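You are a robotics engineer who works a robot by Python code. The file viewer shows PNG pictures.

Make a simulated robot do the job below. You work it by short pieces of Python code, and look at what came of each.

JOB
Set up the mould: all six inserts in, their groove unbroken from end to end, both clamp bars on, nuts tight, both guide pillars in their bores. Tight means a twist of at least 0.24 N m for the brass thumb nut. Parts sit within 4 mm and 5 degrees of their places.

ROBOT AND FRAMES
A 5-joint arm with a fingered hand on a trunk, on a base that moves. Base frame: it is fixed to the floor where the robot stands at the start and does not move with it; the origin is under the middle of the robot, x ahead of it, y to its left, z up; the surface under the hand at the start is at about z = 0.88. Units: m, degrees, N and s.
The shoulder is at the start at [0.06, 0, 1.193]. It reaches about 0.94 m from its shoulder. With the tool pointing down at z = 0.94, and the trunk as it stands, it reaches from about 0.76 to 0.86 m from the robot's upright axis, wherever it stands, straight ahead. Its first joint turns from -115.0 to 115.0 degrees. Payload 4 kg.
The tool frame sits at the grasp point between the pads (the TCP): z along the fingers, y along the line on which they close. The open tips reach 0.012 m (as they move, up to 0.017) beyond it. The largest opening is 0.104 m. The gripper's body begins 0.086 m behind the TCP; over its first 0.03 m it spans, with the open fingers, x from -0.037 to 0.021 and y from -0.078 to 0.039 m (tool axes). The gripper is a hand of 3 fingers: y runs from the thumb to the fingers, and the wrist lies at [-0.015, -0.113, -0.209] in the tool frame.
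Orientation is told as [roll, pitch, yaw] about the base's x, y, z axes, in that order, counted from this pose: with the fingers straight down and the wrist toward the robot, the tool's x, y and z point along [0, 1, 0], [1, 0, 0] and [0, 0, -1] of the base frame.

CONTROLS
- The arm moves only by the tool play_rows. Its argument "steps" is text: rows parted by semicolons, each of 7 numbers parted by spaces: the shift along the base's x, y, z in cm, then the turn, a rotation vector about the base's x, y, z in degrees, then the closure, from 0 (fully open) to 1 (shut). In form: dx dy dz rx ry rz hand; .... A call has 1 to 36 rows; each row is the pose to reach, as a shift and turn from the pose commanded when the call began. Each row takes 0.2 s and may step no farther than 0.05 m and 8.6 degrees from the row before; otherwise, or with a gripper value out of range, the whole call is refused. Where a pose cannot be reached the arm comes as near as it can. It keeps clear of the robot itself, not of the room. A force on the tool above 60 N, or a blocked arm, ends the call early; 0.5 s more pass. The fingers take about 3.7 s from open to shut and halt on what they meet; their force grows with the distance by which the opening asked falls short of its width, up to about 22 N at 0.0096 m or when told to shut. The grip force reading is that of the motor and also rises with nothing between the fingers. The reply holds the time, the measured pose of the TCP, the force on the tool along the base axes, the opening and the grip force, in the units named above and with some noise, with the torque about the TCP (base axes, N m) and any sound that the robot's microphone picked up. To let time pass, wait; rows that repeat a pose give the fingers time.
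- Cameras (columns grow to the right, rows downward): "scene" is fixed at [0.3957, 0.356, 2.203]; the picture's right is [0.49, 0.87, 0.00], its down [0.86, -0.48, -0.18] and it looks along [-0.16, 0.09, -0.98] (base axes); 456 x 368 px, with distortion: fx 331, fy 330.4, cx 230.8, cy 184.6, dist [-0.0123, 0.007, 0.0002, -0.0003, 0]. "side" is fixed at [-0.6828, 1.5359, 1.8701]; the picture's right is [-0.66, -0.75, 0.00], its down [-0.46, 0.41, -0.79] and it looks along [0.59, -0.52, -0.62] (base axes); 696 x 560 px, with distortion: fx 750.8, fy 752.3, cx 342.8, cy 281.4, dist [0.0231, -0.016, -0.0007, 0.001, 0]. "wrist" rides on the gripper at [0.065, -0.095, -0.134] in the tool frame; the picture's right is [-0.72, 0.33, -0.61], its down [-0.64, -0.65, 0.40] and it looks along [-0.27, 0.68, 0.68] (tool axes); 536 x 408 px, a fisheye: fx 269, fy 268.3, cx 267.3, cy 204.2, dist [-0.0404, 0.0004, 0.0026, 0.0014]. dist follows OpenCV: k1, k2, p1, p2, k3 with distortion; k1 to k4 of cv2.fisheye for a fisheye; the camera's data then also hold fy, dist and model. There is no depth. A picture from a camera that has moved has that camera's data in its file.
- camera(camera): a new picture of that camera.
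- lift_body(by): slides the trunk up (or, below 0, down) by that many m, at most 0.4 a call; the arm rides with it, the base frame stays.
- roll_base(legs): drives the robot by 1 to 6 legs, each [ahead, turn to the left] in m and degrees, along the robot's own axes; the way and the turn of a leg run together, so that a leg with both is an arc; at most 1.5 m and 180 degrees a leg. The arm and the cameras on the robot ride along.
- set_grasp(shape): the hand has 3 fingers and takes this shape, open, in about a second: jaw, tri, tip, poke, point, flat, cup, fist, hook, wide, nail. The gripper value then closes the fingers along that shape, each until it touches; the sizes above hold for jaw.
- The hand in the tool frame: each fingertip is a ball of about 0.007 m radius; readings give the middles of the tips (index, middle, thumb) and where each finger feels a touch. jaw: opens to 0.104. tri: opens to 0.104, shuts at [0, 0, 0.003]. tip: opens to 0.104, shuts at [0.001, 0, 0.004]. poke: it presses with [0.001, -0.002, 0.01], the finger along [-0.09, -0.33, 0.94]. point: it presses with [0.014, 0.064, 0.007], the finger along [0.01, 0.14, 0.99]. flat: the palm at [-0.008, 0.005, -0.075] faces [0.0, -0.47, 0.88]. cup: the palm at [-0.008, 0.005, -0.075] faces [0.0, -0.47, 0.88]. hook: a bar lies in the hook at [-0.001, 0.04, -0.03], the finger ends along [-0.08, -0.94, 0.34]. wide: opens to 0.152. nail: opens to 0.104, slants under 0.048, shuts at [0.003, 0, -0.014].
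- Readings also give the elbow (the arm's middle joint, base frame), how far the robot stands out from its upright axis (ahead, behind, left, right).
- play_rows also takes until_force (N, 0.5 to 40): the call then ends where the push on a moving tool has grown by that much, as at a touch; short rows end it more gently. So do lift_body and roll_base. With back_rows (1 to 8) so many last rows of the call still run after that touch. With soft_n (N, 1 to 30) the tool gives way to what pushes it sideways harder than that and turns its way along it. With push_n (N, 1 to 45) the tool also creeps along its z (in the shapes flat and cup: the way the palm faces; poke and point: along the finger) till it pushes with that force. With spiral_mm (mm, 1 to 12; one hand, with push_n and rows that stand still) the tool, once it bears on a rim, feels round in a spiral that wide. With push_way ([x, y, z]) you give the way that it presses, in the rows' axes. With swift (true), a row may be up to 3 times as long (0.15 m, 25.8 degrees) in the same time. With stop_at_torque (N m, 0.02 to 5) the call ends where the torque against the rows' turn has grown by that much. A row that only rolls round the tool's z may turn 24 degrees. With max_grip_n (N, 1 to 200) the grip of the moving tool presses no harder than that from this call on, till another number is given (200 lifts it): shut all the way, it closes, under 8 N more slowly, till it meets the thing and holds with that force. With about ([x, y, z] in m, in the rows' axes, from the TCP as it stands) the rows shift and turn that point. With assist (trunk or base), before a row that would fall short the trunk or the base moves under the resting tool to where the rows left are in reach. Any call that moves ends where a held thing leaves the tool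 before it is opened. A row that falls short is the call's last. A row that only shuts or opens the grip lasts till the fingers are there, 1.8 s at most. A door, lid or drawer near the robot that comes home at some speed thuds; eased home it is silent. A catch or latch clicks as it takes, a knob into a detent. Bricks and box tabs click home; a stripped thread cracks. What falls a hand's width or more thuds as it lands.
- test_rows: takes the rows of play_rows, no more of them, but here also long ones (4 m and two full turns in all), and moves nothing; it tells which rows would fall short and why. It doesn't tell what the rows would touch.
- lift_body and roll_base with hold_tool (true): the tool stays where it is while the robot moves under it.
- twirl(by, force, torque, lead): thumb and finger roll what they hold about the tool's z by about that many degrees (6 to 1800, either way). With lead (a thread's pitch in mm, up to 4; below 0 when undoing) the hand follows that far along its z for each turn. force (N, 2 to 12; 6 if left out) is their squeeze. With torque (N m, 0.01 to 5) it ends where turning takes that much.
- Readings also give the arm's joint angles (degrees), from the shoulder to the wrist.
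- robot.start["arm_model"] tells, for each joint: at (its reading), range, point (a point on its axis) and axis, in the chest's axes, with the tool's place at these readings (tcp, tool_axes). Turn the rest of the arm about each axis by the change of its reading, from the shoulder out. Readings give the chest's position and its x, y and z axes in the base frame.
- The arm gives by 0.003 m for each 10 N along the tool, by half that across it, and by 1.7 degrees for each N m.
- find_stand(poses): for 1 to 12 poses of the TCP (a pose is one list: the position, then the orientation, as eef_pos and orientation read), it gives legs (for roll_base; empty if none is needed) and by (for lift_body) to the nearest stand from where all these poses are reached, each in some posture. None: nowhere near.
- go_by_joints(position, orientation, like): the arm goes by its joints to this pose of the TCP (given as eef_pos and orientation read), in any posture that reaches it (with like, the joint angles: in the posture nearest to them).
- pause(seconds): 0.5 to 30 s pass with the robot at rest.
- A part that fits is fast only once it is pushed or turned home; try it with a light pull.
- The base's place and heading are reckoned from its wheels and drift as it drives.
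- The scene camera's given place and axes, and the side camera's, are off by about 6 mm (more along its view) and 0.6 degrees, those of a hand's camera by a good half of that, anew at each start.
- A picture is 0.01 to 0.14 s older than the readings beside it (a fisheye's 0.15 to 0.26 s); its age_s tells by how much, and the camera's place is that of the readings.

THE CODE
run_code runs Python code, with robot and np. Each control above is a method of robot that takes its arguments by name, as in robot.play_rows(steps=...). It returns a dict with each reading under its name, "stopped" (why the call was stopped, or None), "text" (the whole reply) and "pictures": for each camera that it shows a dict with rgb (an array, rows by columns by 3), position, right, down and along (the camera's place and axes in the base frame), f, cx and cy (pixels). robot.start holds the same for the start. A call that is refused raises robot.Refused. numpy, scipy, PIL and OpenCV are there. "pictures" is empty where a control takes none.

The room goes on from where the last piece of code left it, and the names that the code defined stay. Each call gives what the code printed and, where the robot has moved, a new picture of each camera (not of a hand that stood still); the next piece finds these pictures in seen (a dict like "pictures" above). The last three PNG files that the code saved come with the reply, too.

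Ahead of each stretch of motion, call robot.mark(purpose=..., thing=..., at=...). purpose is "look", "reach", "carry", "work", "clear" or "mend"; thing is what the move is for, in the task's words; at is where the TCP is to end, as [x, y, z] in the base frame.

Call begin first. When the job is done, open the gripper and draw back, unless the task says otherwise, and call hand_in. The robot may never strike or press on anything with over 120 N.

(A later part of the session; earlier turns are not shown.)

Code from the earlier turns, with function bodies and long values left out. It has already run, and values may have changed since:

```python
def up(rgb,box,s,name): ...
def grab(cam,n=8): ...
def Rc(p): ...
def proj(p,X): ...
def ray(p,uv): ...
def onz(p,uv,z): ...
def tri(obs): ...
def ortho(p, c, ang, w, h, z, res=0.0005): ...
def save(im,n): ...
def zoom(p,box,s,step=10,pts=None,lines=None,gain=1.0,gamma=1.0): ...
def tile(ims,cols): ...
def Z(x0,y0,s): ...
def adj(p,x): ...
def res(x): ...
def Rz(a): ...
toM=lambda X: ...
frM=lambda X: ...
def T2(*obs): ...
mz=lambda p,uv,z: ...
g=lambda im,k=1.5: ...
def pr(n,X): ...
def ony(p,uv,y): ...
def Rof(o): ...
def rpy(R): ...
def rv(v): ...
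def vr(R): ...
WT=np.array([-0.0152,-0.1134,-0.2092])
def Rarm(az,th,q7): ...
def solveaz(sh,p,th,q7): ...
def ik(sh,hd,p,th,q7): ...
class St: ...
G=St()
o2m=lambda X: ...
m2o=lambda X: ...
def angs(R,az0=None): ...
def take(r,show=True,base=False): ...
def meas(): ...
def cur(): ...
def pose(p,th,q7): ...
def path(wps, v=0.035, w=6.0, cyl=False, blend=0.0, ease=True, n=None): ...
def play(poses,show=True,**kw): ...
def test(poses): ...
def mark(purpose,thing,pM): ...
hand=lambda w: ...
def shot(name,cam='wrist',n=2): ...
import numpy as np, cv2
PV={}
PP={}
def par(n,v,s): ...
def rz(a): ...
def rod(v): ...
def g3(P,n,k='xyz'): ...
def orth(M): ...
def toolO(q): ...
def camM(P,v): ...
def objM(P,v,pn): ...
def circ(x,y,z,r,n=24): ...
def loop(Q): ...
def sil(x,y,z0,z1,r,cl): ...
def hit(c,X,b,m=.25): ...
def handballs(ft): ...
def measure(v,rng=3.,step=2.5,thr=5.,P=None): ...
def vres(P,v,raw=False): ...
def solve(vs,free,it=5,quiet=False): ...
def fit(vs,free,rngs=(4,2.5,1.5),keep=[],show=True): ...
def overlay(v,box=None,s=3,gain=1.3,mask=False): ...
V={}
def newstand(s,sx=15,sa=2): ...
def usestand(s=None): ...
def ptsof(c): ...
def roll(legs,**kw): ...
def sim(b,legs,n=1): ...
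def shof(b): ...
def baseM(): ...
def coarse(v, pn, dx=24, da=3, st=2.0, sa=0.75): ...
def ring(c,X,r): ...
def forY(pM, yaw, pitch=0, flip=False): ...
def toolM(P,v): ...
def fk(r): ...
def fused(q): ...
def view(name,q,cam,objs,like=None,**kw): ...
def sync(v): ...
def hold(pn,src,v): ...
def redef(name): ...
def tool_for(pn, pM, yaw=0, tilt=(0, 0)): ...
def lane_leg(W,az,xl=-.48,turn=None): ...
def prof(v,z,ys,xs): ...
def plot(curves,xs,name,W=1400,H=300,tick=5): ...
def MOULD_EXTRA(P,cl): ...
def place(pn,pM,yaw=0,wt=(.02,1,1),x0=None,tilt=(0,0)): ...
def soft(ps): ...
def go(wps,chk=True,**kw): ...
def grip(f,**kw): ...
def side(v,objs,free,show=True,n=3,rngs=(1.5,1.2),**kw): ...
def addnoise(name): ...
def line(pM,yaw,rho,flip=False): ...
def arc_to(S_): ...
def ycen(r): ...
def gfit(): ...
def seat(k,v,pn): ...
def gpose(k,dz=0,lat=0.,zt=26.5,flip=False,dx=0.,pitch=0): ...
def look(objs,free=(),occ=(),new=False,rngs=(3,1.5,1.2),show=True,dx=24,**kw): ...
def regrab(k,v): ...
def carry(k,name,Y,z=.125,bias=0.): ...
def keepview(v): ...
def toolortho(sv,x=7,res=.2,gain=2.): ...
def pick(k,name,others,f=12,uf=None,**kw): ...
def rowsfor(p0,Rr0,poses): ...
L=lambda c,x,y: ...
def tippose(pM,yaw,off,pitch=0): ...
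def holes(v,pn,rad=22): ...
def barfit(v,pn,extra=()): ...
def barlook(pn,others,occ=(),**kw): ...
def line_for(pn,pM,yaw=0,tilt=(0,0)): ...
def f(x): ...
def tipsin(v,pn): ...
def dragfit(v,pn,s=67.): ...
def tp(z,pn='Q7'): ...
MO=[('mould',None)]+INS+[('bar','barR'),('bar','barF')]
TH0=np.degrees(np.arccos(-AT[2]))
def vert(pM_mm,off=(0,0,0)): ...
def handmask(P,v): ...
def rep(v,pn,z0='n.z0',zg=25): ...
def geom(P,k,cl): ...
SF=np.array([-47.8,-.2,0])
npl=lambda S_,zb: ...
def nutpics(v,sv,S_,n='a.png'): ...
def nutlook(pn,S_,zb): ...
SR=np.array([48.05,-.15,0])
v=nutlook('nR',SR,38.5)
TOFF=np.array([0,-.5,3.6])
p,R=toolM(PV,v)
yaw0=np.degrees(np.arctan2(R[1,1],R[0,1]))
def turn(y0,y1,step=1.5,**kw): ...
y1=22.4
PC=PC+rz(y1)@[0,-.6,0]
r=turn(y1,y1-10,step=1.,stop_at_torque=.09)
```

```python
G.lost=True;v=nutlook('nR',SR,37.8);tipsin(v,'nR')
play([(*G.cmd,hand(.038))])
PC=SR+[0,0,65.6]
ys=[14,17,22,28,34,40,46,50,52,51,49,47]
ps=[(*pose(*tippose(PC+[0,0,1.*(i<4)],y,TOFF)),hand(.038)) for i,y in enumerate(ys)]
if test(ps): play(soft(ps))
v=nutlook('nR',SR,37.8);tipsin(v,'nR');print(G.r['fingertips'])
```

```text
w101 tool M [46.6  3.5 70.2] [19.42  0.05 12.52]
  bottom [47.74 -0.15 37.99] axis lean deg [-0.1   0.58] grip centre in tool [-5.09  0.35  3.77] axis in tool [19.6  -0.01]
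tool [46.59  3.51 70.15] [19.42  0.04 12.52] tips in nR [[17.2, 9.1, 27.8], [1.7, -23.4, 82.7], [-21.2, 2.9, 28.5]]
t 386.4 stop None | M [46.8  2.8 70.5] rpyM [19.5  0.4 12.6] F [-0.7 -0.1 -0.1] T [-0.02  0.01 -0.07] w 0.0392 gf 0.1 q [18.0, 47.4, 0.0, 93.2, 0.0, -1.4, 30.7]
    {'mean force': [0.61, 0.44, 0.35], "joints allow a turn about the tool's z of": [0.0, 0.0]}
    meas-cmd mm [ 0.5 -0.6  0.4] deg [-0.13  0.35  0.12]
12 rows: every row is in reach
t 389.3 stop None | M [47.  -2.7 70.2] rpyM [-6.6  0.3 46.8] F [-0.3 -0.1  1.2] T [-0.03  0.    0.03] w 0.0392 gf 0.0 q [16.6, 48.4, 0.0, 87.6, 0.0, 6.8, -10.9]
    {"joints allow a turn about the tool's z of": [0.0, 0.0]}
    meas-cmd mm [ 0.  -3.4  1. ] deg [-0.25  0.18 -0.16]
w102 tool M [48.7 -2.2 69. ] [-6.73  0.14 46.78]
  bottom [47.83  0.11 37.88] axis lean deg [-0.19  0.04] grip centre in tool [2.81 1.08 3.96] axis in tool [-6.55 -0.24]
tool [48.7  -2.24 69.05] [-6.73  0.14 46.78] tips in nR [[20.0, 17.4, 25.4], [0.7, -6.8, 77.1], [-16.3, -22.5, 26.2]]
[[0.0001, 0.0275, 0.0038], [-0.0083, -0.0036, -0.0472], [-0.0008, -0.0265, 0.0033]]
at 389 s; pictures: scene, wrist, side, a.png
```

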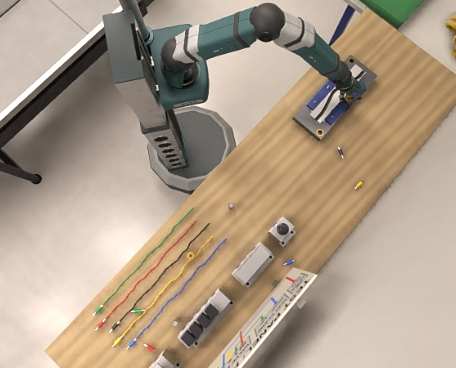

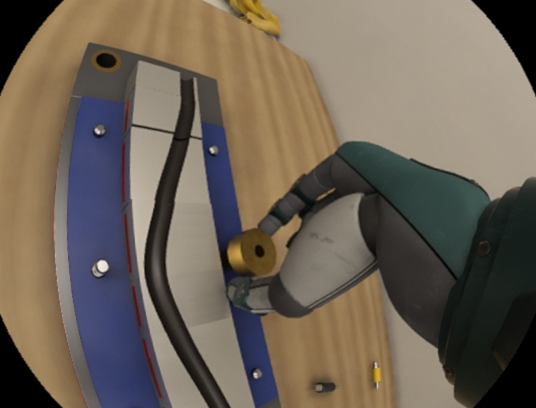

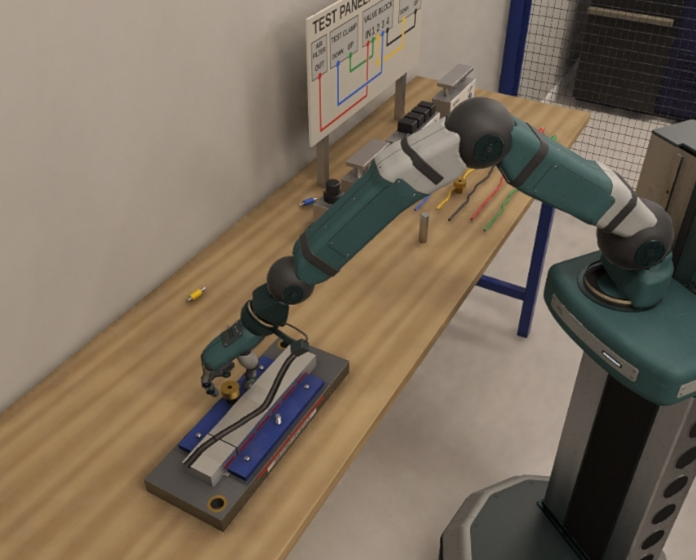

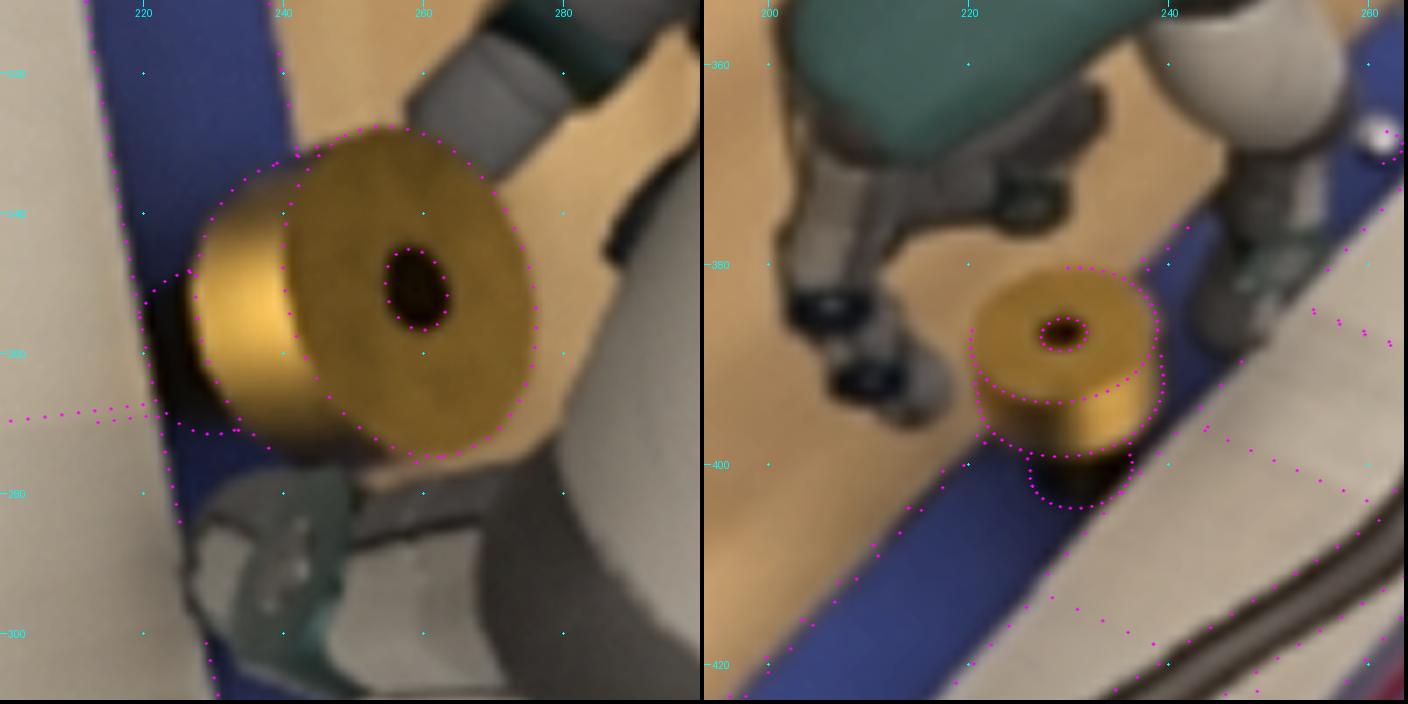

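```python
T_=np.array([r['ft_torque'] for r in G.log if r['grasp_force']<1 and not r.get('touch')]);print(len(T_),T_.mean(0),T_.std(0))
for y in(46.8,37.2,22.4,12.6):
    g_=tippose(PC,y,TOFF);print(y,G.hd-solveaz(G.sh,*g_),g_[1:],np.round(o2m(g_[0])*1000,1))
for k in('w98','w99','w100','w101','w102'):
    p,R=toolM(PV,V[k]);az,th,q7=angs(R,38);W=p/1000+R@WT;d=W[:2]-o2m(G.sh)[:2];print(k,round(az,2),round(np.degrees(np.arctan2(d[1],d[0])),2),round(q7,2),V[k]['pic']['r']['joint angles'])
```

```text
57 [-0.0025  0.003  -0.0018] [0.0188 0.0186 0.0233]
46.8 16.426540848049527 (np.float64(142.51010886896418), np.float64(-10.762525761696514)) [48.1  0.5 69.2]
37.2 17.08446392524757 (np.float64(142.99912291835744), np.float64(0.45728530933460454)) [48.5  0.1 69.2]
22.4 18.000157003518005 (np.float64(141.61673716699065), np.float64(17.951205089521274)) [48.8 -0.6 69.1]
12.6 18.514424394835174 (np.float64(138.97262182092723), np.float64(29.99961969108969)) [48.8 -1.2 69. ]
w98 37.62 37.72 -1.78 [16.9, 47.3, 0.0, 89.6, 0.0, 4.1, -1.7]
w99 37.57 37.61 -1.79 [17.0, 47.4, 0.0, 89.6, 0.0, 3.9, -1.7]
w100 37.42 37.65 0.26 [17.0, 48.4, 0.0, 87.5, 0.0, 7.1, 0.5]
w101 36.35 36.62 30.39 [18.1, 47.3, 0.0, 93.3, 0.0, -1.5, 30.6]
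w102 37.92 38.05 -11.12 [16.6, 48.4, 0.0, 87.6, 0.0, 6.8, -10.9]
at 389 s; pictures: none, as the robot has not moved
```

```python
PC=np.array([47.85,0,65.2]);Y=46.5
pz=pose(*tippose(PC,Y,TOFF))
play([(*pz,hand(.035)),(*pz,1.)],max_grip_n=21);print(G.r['fingertips'])
def flat():
    F=rz(G.a)@np.array(G.r['force']);ft=np.array(G.r['fingertips'])*1000;return F@rz(Y)[:,1],(ft[0,0]+ft[2,0])/2
def stage(d,**kw):
    global PC,Y
    f_,x_=flat();PC=PC+rz(Y)@[0,np.clip(.25*f_,-1.2,1.2),0];r=turn(Y,Y-d,step=1.5,**kw);Y-=d;print('  lateral',np.round(flat(),1),'Tz',G.r['ft_torque'][2]);return r
print(flat())
for i in range(4):
    T0=G.r['ft_torque'][2]
    if T0>.33: break
    r=stage(7.5 if i==0 else 4.5,stop_at_torque=max(.06,round(.42-T0,2)))
    if r['stopped']: break
```

```text
t 391.2 stop None | M [46.3  1.2 69.6] rpyM [-6.1 -0.2 46.2] F [-1.9  0.8  0.3] T [-0.02  0.04 -0.04] w 0.0298 gf 9.6 q [16.4, 48.4, 0.0, 87.8, 0.0, 6.1, -10.1]
    {'touch': [[-0.0013, 0.0156, 0.0034], None, [-0.0013, -0.0169, 0.0032]], "joints allow a turn about the tool's z of": [0.0, 0.0]}
    meas-cmd mm [-1.7 -0.   0.8] deg [ 0.26  0.1  -0.26]
[[-0.0002, 0.0207, 0.0026], [-0.0089, -0.0034, -0.0569], [0.0005, -0.0219, 0.0037]]
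(np.float64(1.9626003961182337), np.float64(0.15))
5 rows: every row is in reach
t 392.7 stop None | M [46.1  1.2 69.4] rpyM [-0.9  0.1 39. ] F [0.5 0.4 0.5] T [ 0.   -0.05  0.1 ] w 0.0277 gf 21.0 q [16.8, 48.5, 0.0, 87.6, 0.0, 6.9, -1.6]
    {'touch': [[0.0001, 0.0157, 0.0038], None, [-0.0022, -0.0152, 0.0025]], "joints allow a turn about the tool's z of": [0.0, 0.0]}
    meas-cmd mm [-1.8 -0.1  0.6] deg [-0.06  0.09  0.04]
[[-0.0002, 0.0207, 0.0026], [-0.0083, -0.0021, -0.058], [-0.0007, -0.0196, 0.0019]]
  lateral [ 0.  -0.4] Tz 0.1
3 rows: every row is in reach
t 393.9 stop None | M [46.7  1.6 68.5] rpyM [ 2.3 -0.1 34.5] F [-0.6  0.1  0.8] T [0.02 0.   0.18] w 0.0255 gf 21.2 q [17.1, 48.4, 0.0, 87.9, 0.0, 6.5, 3.8]
    {'touch': [[-0.0001, 0.0164, 0.0029], None, [-0.0023, -0.0163, 0.0015]], "joints allow a turn about the tool's z of": [0.0, 0.0]}
    meas-cmd mm [-1.6  0.6 -0.3] deg [0.13 0.   0.04]
[[0.0003, 0.0188, 0.0025], [-0.0083, -0.0021, -0.058], [-0.0033, -0.0199, 0.0014]]
  lateral [ 0.4 -1.5] Tz 0.18
3 rows: every row is in reach
t 395.6 stop None | M [47.4  0.6 70.3] rpyM [ 5.4  0.  30. ] F [-0.4  0.1 -0.4] T [-0.03 -0.02  0.19] w 0.025 gf 20.7 q [17.4, 48.2, 0.0, 88.6, 0.0, 5.9, 9.0]
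    {'touch': [[0.0013, 0.0154, 0.0042], None, [-0.0024, -0.0143, 0.0026]], "joints allow a turn about the tool's z of": [0.0, 0.0]}
    meas-cmd mm [-0.7 -0.   1.5] deg [-0.03 -0.03  0.04]
[[0.0004, 0.0187, 0.0038], [-0.0083, -0.0021, -0.058], [-0.0023, -0.0197, 0.0033]]
  lateral [ 0.3 -1. ] Tz 0.19
3 rows: every row is in reach
t 396.5 stop None | M [47.7  0.4 70.5] rpyM [ 8.5  0.  25.8] F [-0.8 -1.3 -0.7] T [-0.02  0.02  0.29] w 0.025 gf 20.7 q [17.7, 48.0, 0.0, 89.5, 0.0, 4.6, 14.1]
    {'touch': [[0.0018, 0.016, 0.0026], None, [-0.0006, -0.015, 0.0019]], "joints allow a turn about the tool's z of": [0.0, 0.0]}
    meas-cmd mm [-0.5  0.   1.8] deg [-0.17 -0.18  0.34]
[[0.0004, 0.0187, 0.0038], [-0.0083, -0.0021, -0.058], [-0.001, -0.0208, 0.0031]]
  lateral [-0.8 -0.3] Tz 0.29
at 396 s; pictures: scene, wrist, side
```

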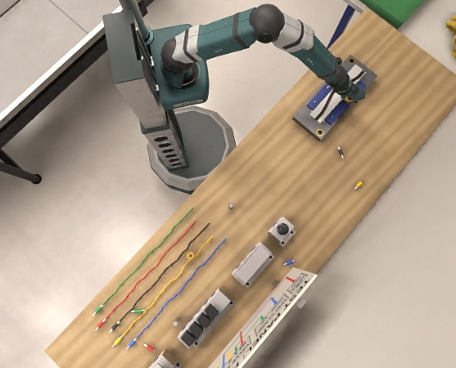

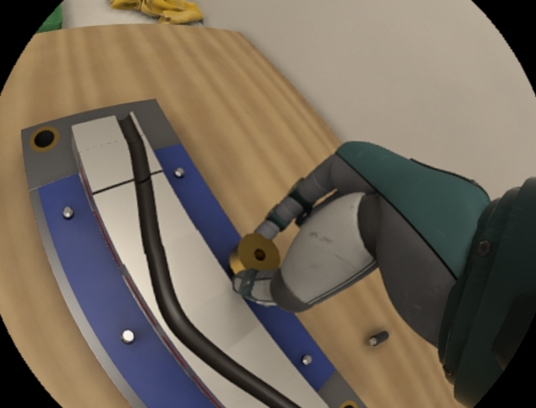

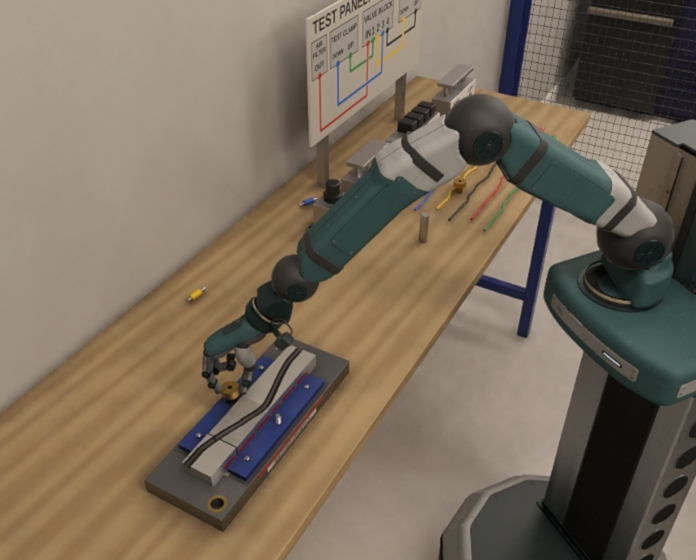

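```python
for i in range(2):
    T0=G.r['ft_torque'][2]
    if T0>.33: break
    r=stage(4.5,stop_at_torque=max(.06,round(.44-T0,2)))
    if r['stopped']: break
```

```text
3 rows: every row is in reach
t 397.4 stop None | M [47.8  0.5 70.4] rpyM [12.1 -0.1 21.2] F [-1.5 -2.6 -0.7] T [-0.01 -0.03  0.34] w 0.025 gf 21.2 q [17.9, 47.8, 0.0, 90.6, 0.0, 2.8, 19.6]
    {'touch': [[-0.0005, 0.0147, 0.0035], None, [-0.0008, -0.0153, 0.0029]], "joints allow a turn about the tool's z of": [0.0, 0.0]}
    meas-cmd mm [-0.6  0.5  1.7] deg [ 0.01 -0.12  0.24]
[[0.0004, 0.0187, 0.0038], [-0.0083, -0.0021, -0.058], [-0.002, -0.0197, 0.0032]]
  lateral [-1.9 -0.8] Tz 0.34
at 397 s; pictures: scene, wrist, side
```

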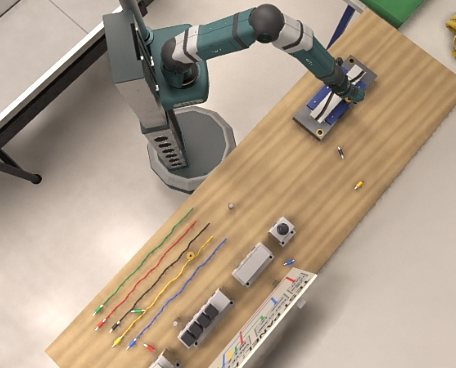

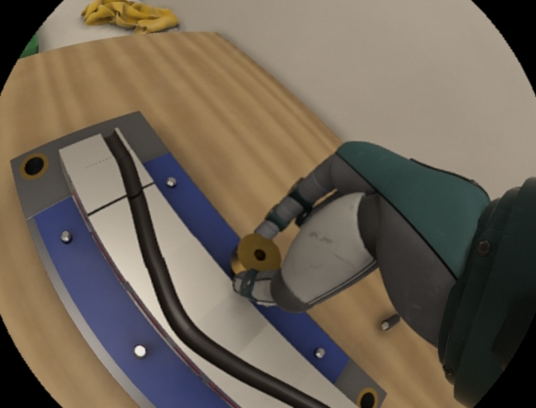

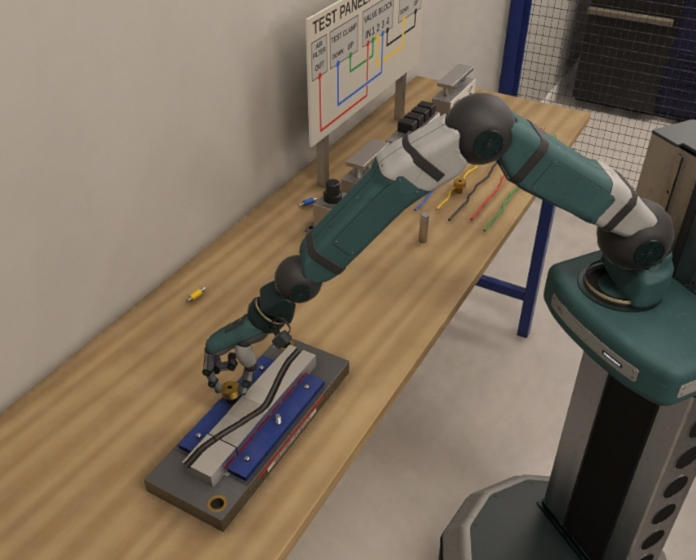

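```python
c_keep=G.cmd;G.lost=True;v=nutlook('nR',SR,37.8);tipsin(v,'nR');q=grab('wrist',16);v['pic']['avg16']=q['avg']
def topo(v,z,S_,res=.1,key='avg'):
    c=camM(PV,v);a=np.arange(-18,18,res);X,Y_=np.meshgrid(a,-a);m=proj(c,np.stack([S_[0]+X,S_[1]+Y_,z+0*X],-1)).astype(np.float32)
    im=cv2.remap(v['pic'].get(key,v['pic']['avg']).astype(np.float32),m[...,0],m[...,1],cv2.INTER_CUBIC);L_=im[...,:2].mean(2);r_=np.hypot(X,Y_);md=np.median(L_[(r_>6)&(r_<13)])
    return np.repeat(np.clip(128+(L_/md-1)*700,0,255).astype(np.uint8)[...,None],3,2)
save(tile([topo(V['w99'],74.4,SR)]+[topo(V[k],70.8,[47.8,0]) for k in('w100','w101','w102')]+[topo(v,70.8,[47.8,0]),topo(v,70.8,[47.8,0],key='avg16')],3),'b.png')
```

```text
w103 tool M [48.   0.2 69.5] [11.9  -0.35 21.43]
  bottom [47.8 -0.2 37.8] axis lean deg [-0.1   0.61] grip centre in tool [-1.02 -0.34  4.72] axis in tool [12.41  0.47]
tool [48.02  0.22 69.54] [11.9  -0.35 21.43] tips in nR [[17.3, 8.1, 26.4], [5.5, -20.1, 84.6], [-17.6, -8.3, 26.1]]
at 397 s; pictures: a.png, b.png
```

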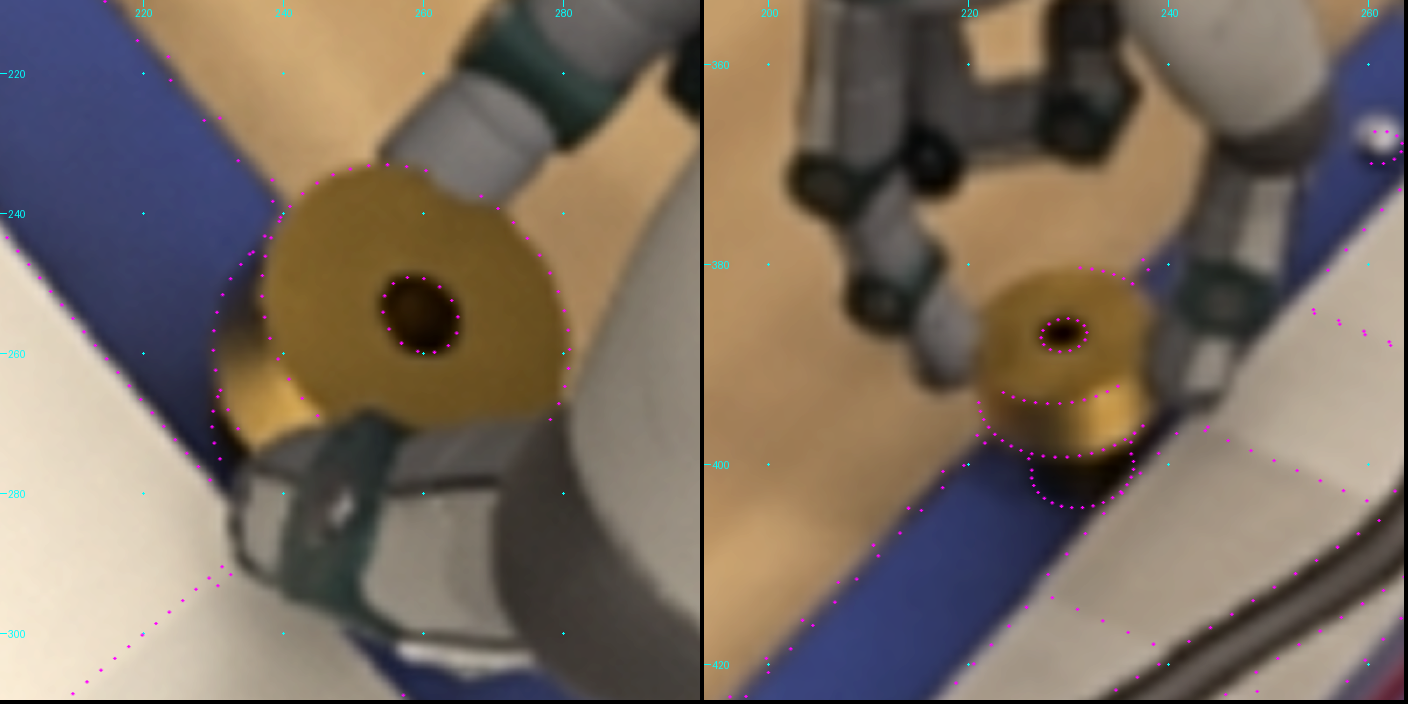

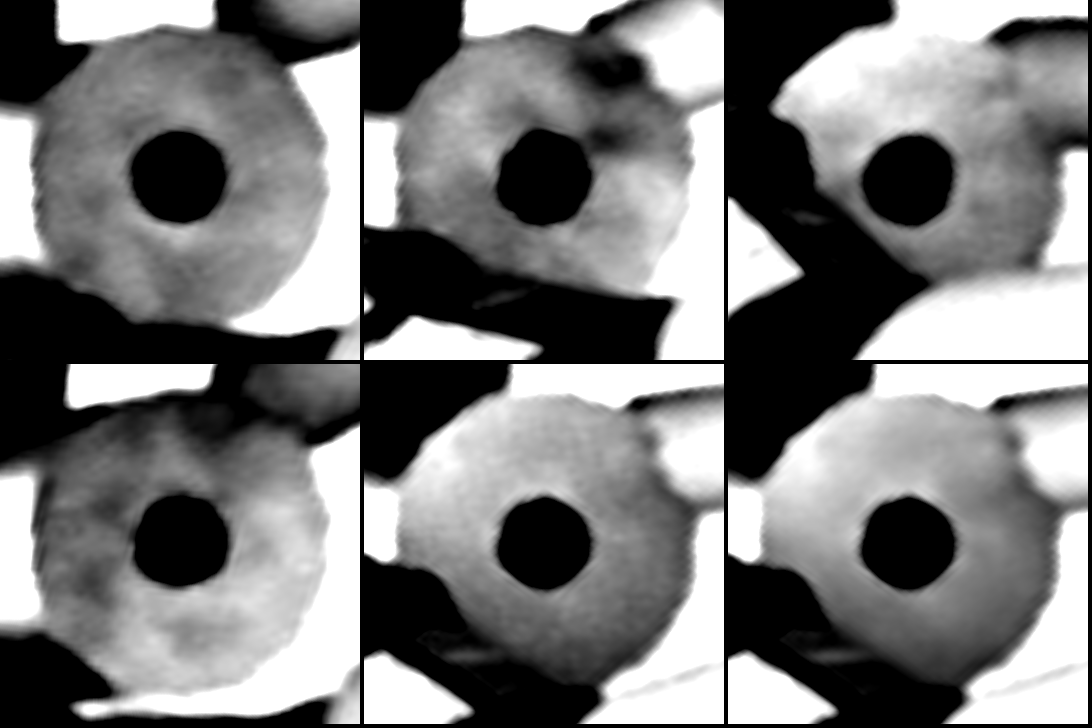

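```python
mark('clear','brass thumb nut',[.048,0,.12])
play([(*G.cmd,hand(.040))])
MO=MO+[('nut','nR')]
mark('reach','second brass thumb nut',g3(PV,'nut2')/1000+[0,0,.029])
p0,t0,q0=cur()
go([(p0+[0,0,.05],TH0,q0*.5,hand(.044)),(*vert(g3(PV,'nut2')+[0,0,118]),hand(.044)),(*vert(g3(PV,'nut2')+[0,0,62]),hand(.044))],v=.04,w=5,blend=.04)
OB=[('nut','nut2'),('pillar','pil1'),('pillar','pil2')]
v=look(OB,[],new=True,dx=12);tipsin(v,'nut2');save(overlay(v,s=2.4),'a.png')
```

```text
t 399.5 stop None | M [48.1 -1.8 69.2] rpyM [12.3 -0.  20.6] F [-0.2 -0.3  0.2] T [ 0.01 -0.01 -0.01] w 0.0408 gf 0.1 q [18.1, 47.9, 0.0, 90.5, 0.0, 2.8, 20.0]
    {'mean force': [-0.35, -0.4, -0.19], "joints allow a turn about the tool's z of": [0.0, 0.0]}
    meas-cmd mm [ 0.8 -1.9 -0.3] deg [ 0.08  0.52 -0.79]
t 405.4 stop None | M [  -1.2 -896.6   62.6] rpyM [  0.4   0.  -47.3] F [-0.4  0.7  0.5] T [-0.01  0.    0.  ] w 0.044 gf 0.1 q [101.5, 49.8, 0.0, 86.3, 0.0, 6.9, 0.6]
    {"joints allow a turn about the tool's z of": [0.0, 0.0]}
    meas-cmd mm [ 1.2 -1.8  0.6] deg [ 0.36 -0.18 -0.53]
coarse sw104 [ 0.42 -2.    0.    0.  ]
sw104.x=-4.21(0.90) sw104.y=-893.82(0.93) sw104.a=-19.99(0.14) sw104.z=-0.06(0.29) v_w104.x=-0.01(0.90) v_w104.y=0.00(0.90) v_w104.z=-0.50(0.47) v_w104.u=0.02(0.10) v_w104.v=-0.02(0.11) v_w104.w=-0.00(0.13)
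   w104 123 med 0.17;
w104 tool M [  -3.3 -896.1   62.4] [  0.4   -0.04 -47.51]
tool [  -3.29 -896.1    62.37] [  0.4   -0.04 -47.51] tips in nut2 [[18.5, -22.9, 58.8], [-11.2, -4.6, 109.7], [-22.1, 19.6, 59.2]]
at 405 s; pictures: scene, wrist, side, a.png
```

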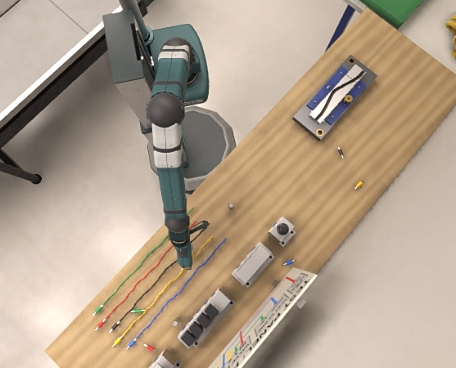

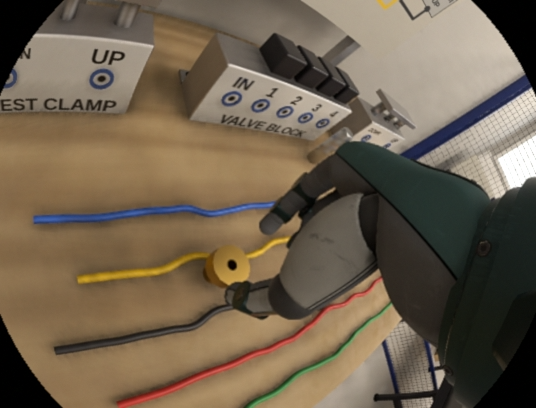

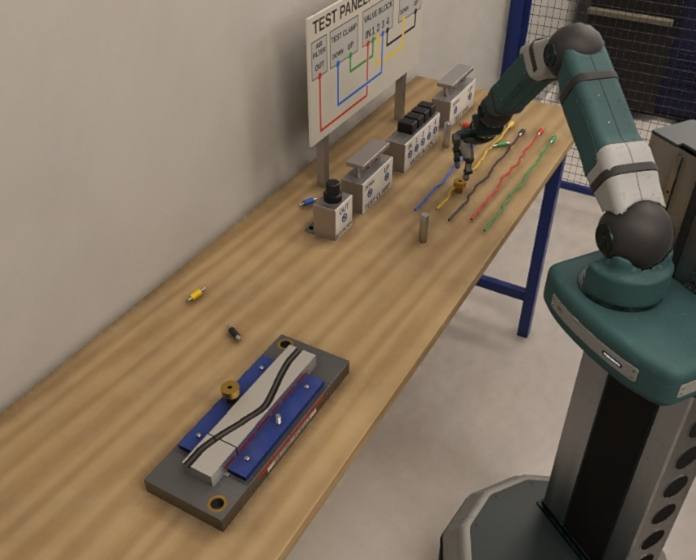

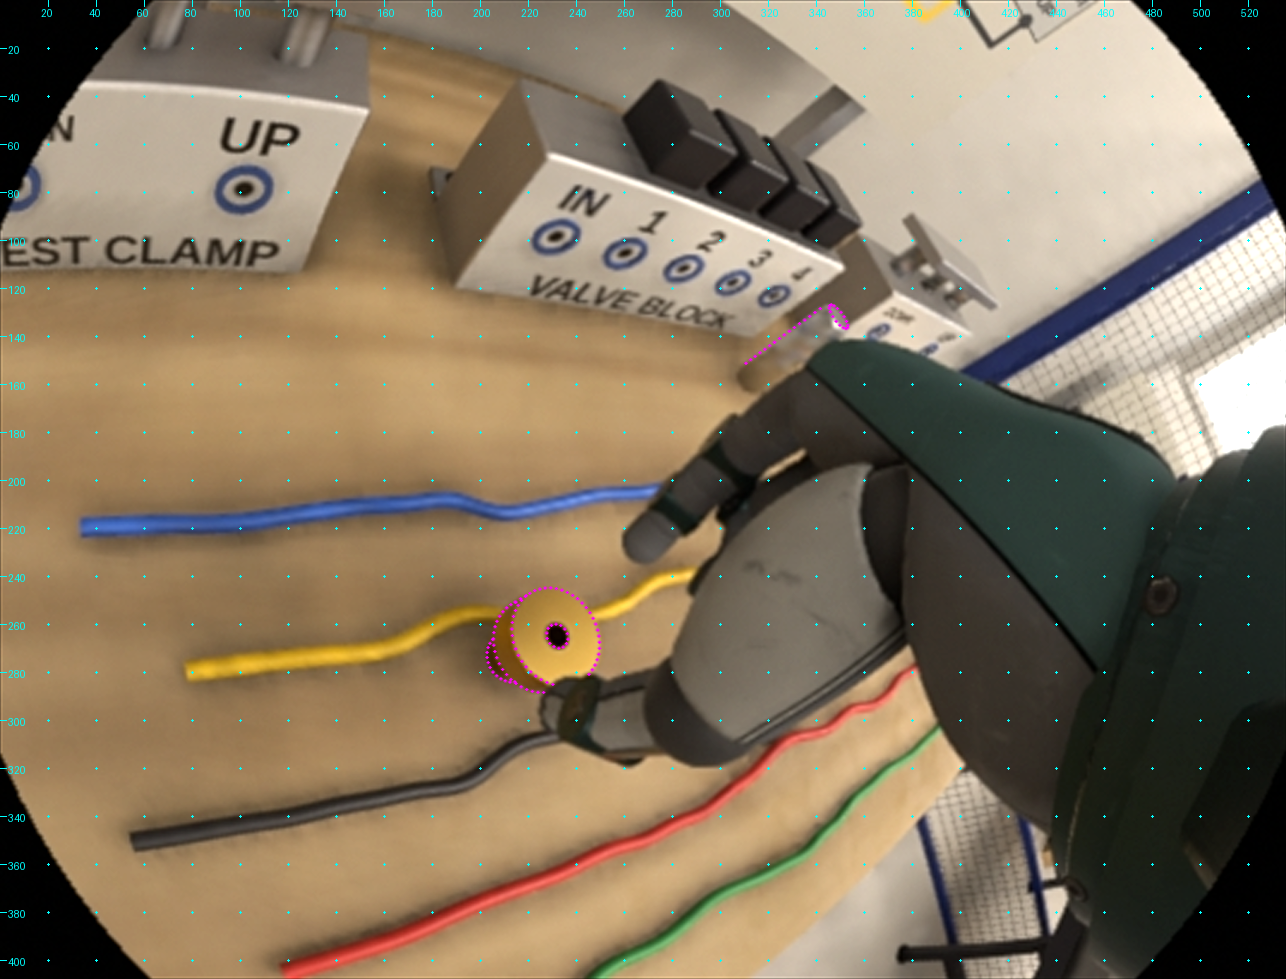

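```python
NOFF=(0,0,3.5)
go([(*vert(g3(PV,'nut2')+[0,0,25],NOFF),hand(.040))],v=.010,w=3)
v=look(OB,[],rngs=(5,3,1.5,1.2));tipsin(v,'nut2');rep(v,'nut2')
```

```text
t 407.4 stop None | M [  -3.2 -893.3   28.7] rpyM [  0.3   0.  -47.1] F [-0.1  0.1  0.3] T [ 0.04 -0.01  0.  ] w 0.0401 gf 0.1 q [101.3, 53.6, 0.0, 85.7, 0.0, 3.8, 0.3]
    {"joints allow a turn about the tool's z of": [0.0, 0.0]}
    meas-cmd mm [-1.8  0.6  0.2] deg [ 0.27 -0.14 -0.25]
v_w105.x=0.43(0.09) v_w105.y=-0.46(0.30) v_w105.z=-2.00(0.37) v_w105.u=-0.03(0.10) v_w105.v=-0.03(0.11) v_w105.w=0.06(0.04)
   w105 134 med 0.2;
w105 tool M [  -2.4 -893.5   26.7] [  0.24   0.01 -47.03]
tool [  -2.45 -893.5    26.65] [  0.24   0.01 -47.03] tips in nut2 [[17.5, -18.5, 22.5], [-10.6, -3.2, 73.5], [-20.0, 20.9, 24.1]]
  bottom [  -1.71 -894.51   -1.91] axis lean deg [0. 0.] grip centre in tool [-0.15  1.24  1.65] axis in tool [ 0.24 -0.01]
at 407 s; pictures: scene, wrist, side
```

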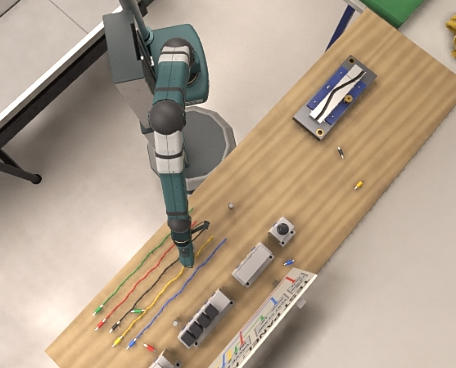

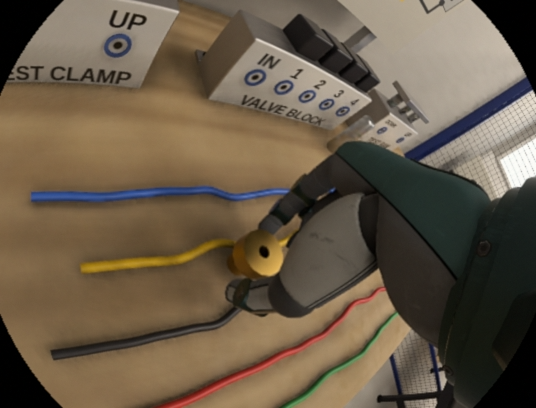

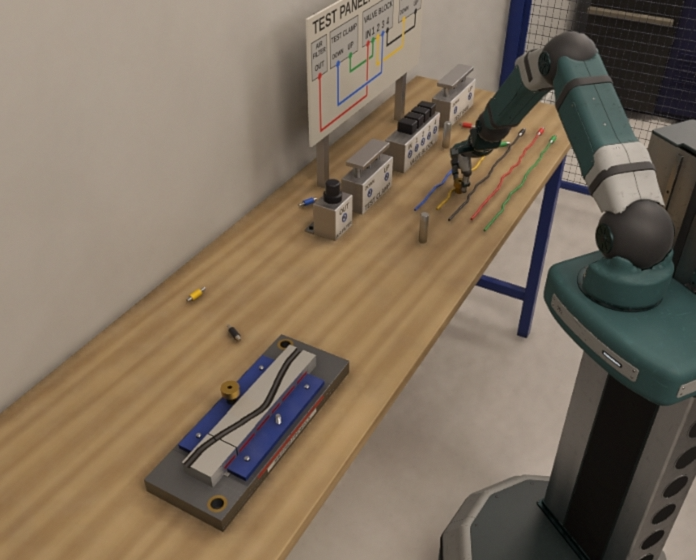

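```python
pp=G.cmd[0]+G.cmd[1]@np.array([0,.0016,-.0008])
play([(pp,G.cmd[1],hand(.036)),(pp,G.cmd[1],1.0)],max_grip_n=8);print(G.r['fingertips'])
for c_,e_,s_ in zip('xyzuv',(*g3(PV,'nut2'),0,0),(1,1,.2,1,1)): par('N2.'+c_,e_,s_)
v=look([('nut','N2'),('pillar','pil2')],['N2.*']);rep(v,'N2');hold('Mh','N2',v);PV.pop('Mh.a');PP.pop('Mh.a')
assert G.r['touch'][0] and G.r['touch'][2]
mark('carry','second brass thumb nut',[-.048,0,.075])
p0,t0,q0=cur()
go([(p0+[0,0,.105],TH0,0,1.),(*vert([-48,0,130]),1.),(*vert([-48,0,100]),1.)],v=.04,w=5,blend=.035)
v=look([('nut','Mh')]+MO,['Mh.*'],new=True,dx=12,show=False);sv=side(v,[('nut','Mh')]+MO,['Mh.*']);rep(v,'Mh');nutpics(v,sv,SF+[0,0,15])
```

```text
t 408.9 stop None | M [  -1.8 -894.1   30.1] rpyM [  0.3   0.  -47.1] F [ 0.   0.3 -0.4] T [0.   0.01 0.04] w 0.0287 gf 6.5 q [101.3, 53.7, 0.0, 85.3, 0.0, 4.2, 0.3]
    {'touch': [[-0.0006, 0.0142, 0.0037], None, [-0.0008, -0.0163, 0.0027]], "joints allow a turn about the tool's z of": [0.0, 0.0]}
    meas-cmd mm [-0.6  0.4  2.7] deg [ 0.05 -0.03 -0.06]
[[-0.0002, 0.0199, 0.004], [-0.0078, -0.0036, -0.053], [0.0005, -0.0217, 0.0029]]
N2.x=-1.92(0.57) N2.y=-894.81(0.74) N2.z=0.03(0.19) N2.u=-0.88(0.38) N2.v=-0.74(0.51) v_w106.x=1.15(0.57) v_w106.y=-0.66(0.84) v_w106.z=-1.56(0.46) v_w106.u=-0.04(0.11) v_w106.v=-0.02(0.12) v_w106.w=-0.02(0.11)
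   w106 101 med 0.17;
w106 tool M [  -0.8 -895.2   28.3] [  0.21   0.03 -47.13]
  bottom [  -1.9  -894.84   -1.88] axis lean deg [-0.74  0.88] grip centre in tool [-0.54 -1.54  3.33] axis in tool [ 0.27 -1.18]
t 415.0 stop None | M [-49.    0.3 101.6] rpyM [-0.2  0.4 43.4] F [-0.1  0.1 -0.8] T [ 0.02 -0.02  0.02] w 0.026 gf 7.9 q [11.3, 35.9, 0.0, 105.4, 0.0, 2.1, -0.3]
    {'touch': [[-0.0007, 0.0159, 0.0046], None, [-0.0023, -0.0161, 0.0029]], "joints allow a turn about the tool's z of": [0.0, 0.0]}
    meas-cmd mm [-1.  -0.   1.6] deg [-0.45  0.    0.35]
coarse sw107 [ 0.53 -2.   -2.    0.  ]
w107 tool M [-49.7  -1.  100.8] [-0.2   0.44 43.55]
   held Mh [-50.06  -2.67  71.91] [-0.3   0.65 90.68]
Mh.x=-1.29(0.19) Mh.y=-0.57(0.24) Mh.z=-30.56(0.24) Mh.u=1.37(0.42) Mh.v=0.59(0.42) v_w107.x=0.03(0.07) v_w107.y=0.05(0.13) v_w107.z=-0.81(0.10) v_w107.u=-0.04(0.03) v_w107.v=0.05(0.05) v_w107.w=-0.01(0.03)
   w107 862 med 0.19;   sdw107 699 med 0.17;
   held (with side) Mh [-48.66  -2.16  70.21] [ 0.06  0.75 90.67]
  bottom [-48.67  -2.17  68.3 ] axis lean deg [0.51 0.44] grip centre in tool [-1.57  0.27  5.55] axis in tool [-0.23  0.22]
at 415 s; pictures: scene, wrist, side, a.png
```

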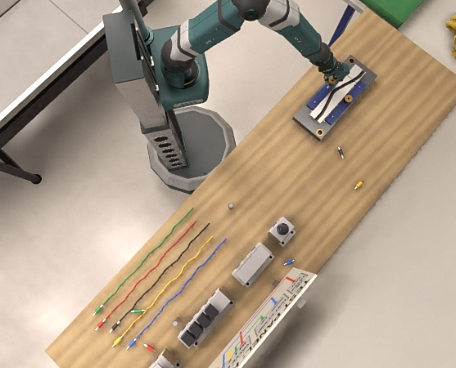

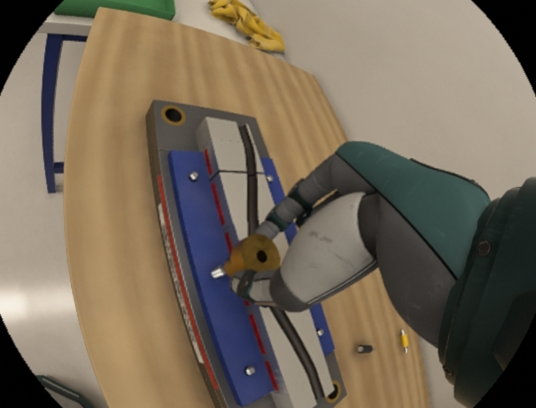

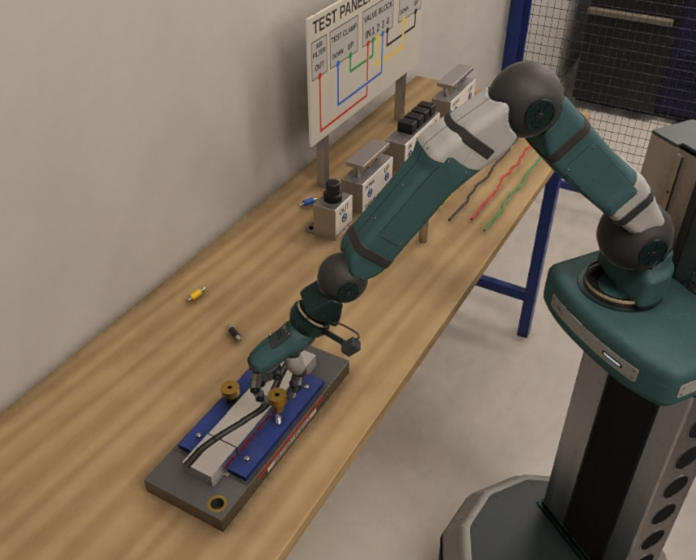

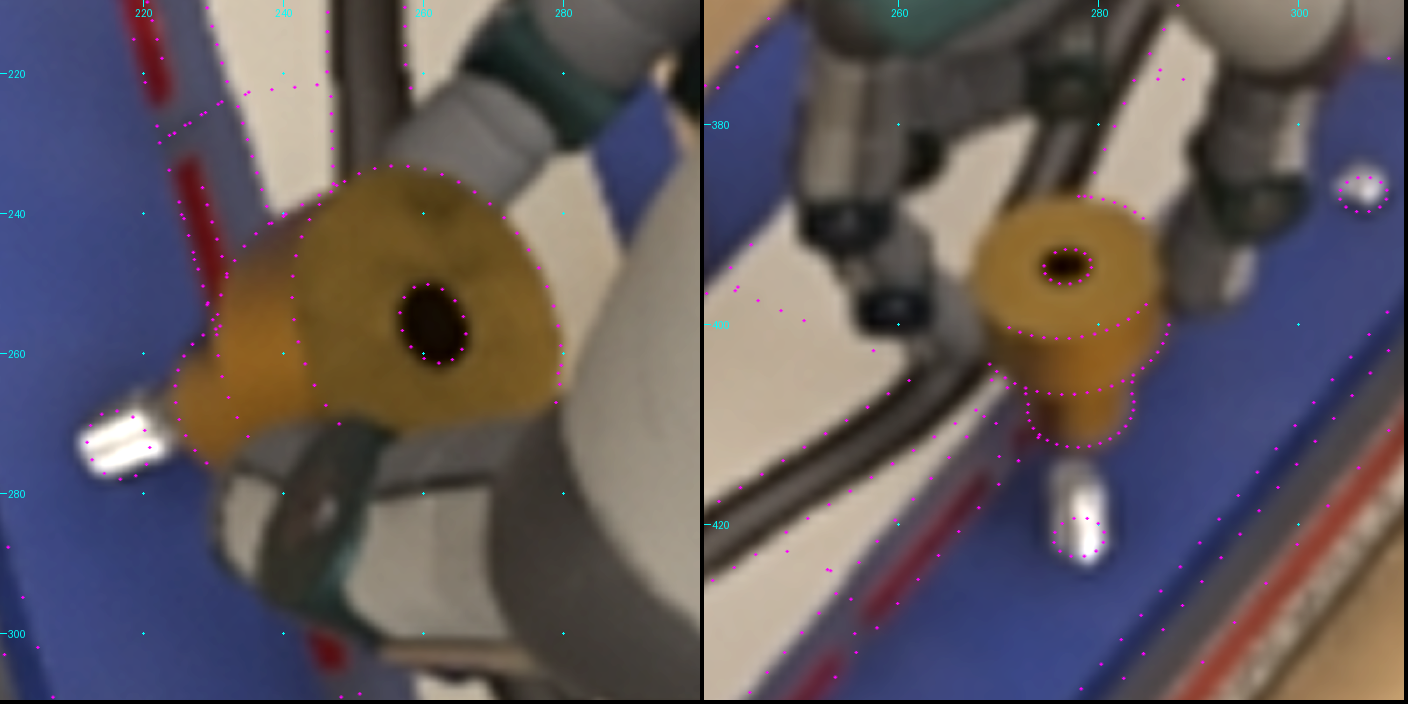

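```python
npl=lambda S_,zb:place('Mh',S_+[0,0,zb-PV['n.z0']],0,wt=(1,1,0))
SF=np.array([-47.9,-.2,0])
go([(*npl(SF,57),1.)],v=.005,w=2)
v0,sv0=v,sv
v=look([('nut','Mh')]+MO,['Mh.*'],rngs=(5,3,1.5,1.2),show=False);sv=side(v,[('nut','Mh')]+MO,['Mh.*'],show=False);rep(v,'Mh')
fit([v0,sv0,v,sv],['Mh.*'],(1.5,1.2));rep(v,'Mh');nutpics(v,sv,SF)
```

```text
t 416.4 stop None | M [-49.6  -0.   89.6] rpyM [-0.1 -0.6 43.6] F [-0.3  0.3 -1.9] T [-0.02  0.02 -0.01] w 0.026 gf 7.8 q [11.2, 37.3, 0.0, 105.9, 0.0, -0.8, -0.2]
    {'touch': [[-0.0016, 0.0161, 0.0039], None, [-0.0018, -0.0168, 0.0022]], "joints allow a turn about the tool's z of": [0.0, 0.0]}
    meas-cmd mm [-0.1 -0.9  0.2] deg [ 0.4  -0.06 -0.14]
w108 tool M [-47.5   1.5  89.1] [-0.16 -0.61 43.54]
   held Mh [-46.74   0.68  59.41] [ 0.24 -1.09 90.68]
   held (with side) Mh [-47.13   0.47  59.7 ] [ 0.01 -0.68 90.66]
  bottom [-47.12   0.48  57.79] axis lean deg [-0.42 -0.44] grip centre in tool [-1.07 -0.82  4.31] axis in tool [-0.21  0.01]
Mh.x=-1.56(0.14) Mh.y=0.10(0.15) Mh.z=-29.77(0.16) Mh.u=1.27(0.28) Mh.v=0.72(0.30)
   w107 859 med 0.17;   sdw107 698 med 0.17;   w108 851 med 0.2;   sdw108 693 med 0.17;
  bottom [-46.72   0.51  57.33] axis lean deg [-0.36 -0.18] grip centre in tool [-1.25 -0.42  4.78] axis in tool [-0.07  0.23]
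at 416 s; pictures: scene, wrist, side, a.png
```

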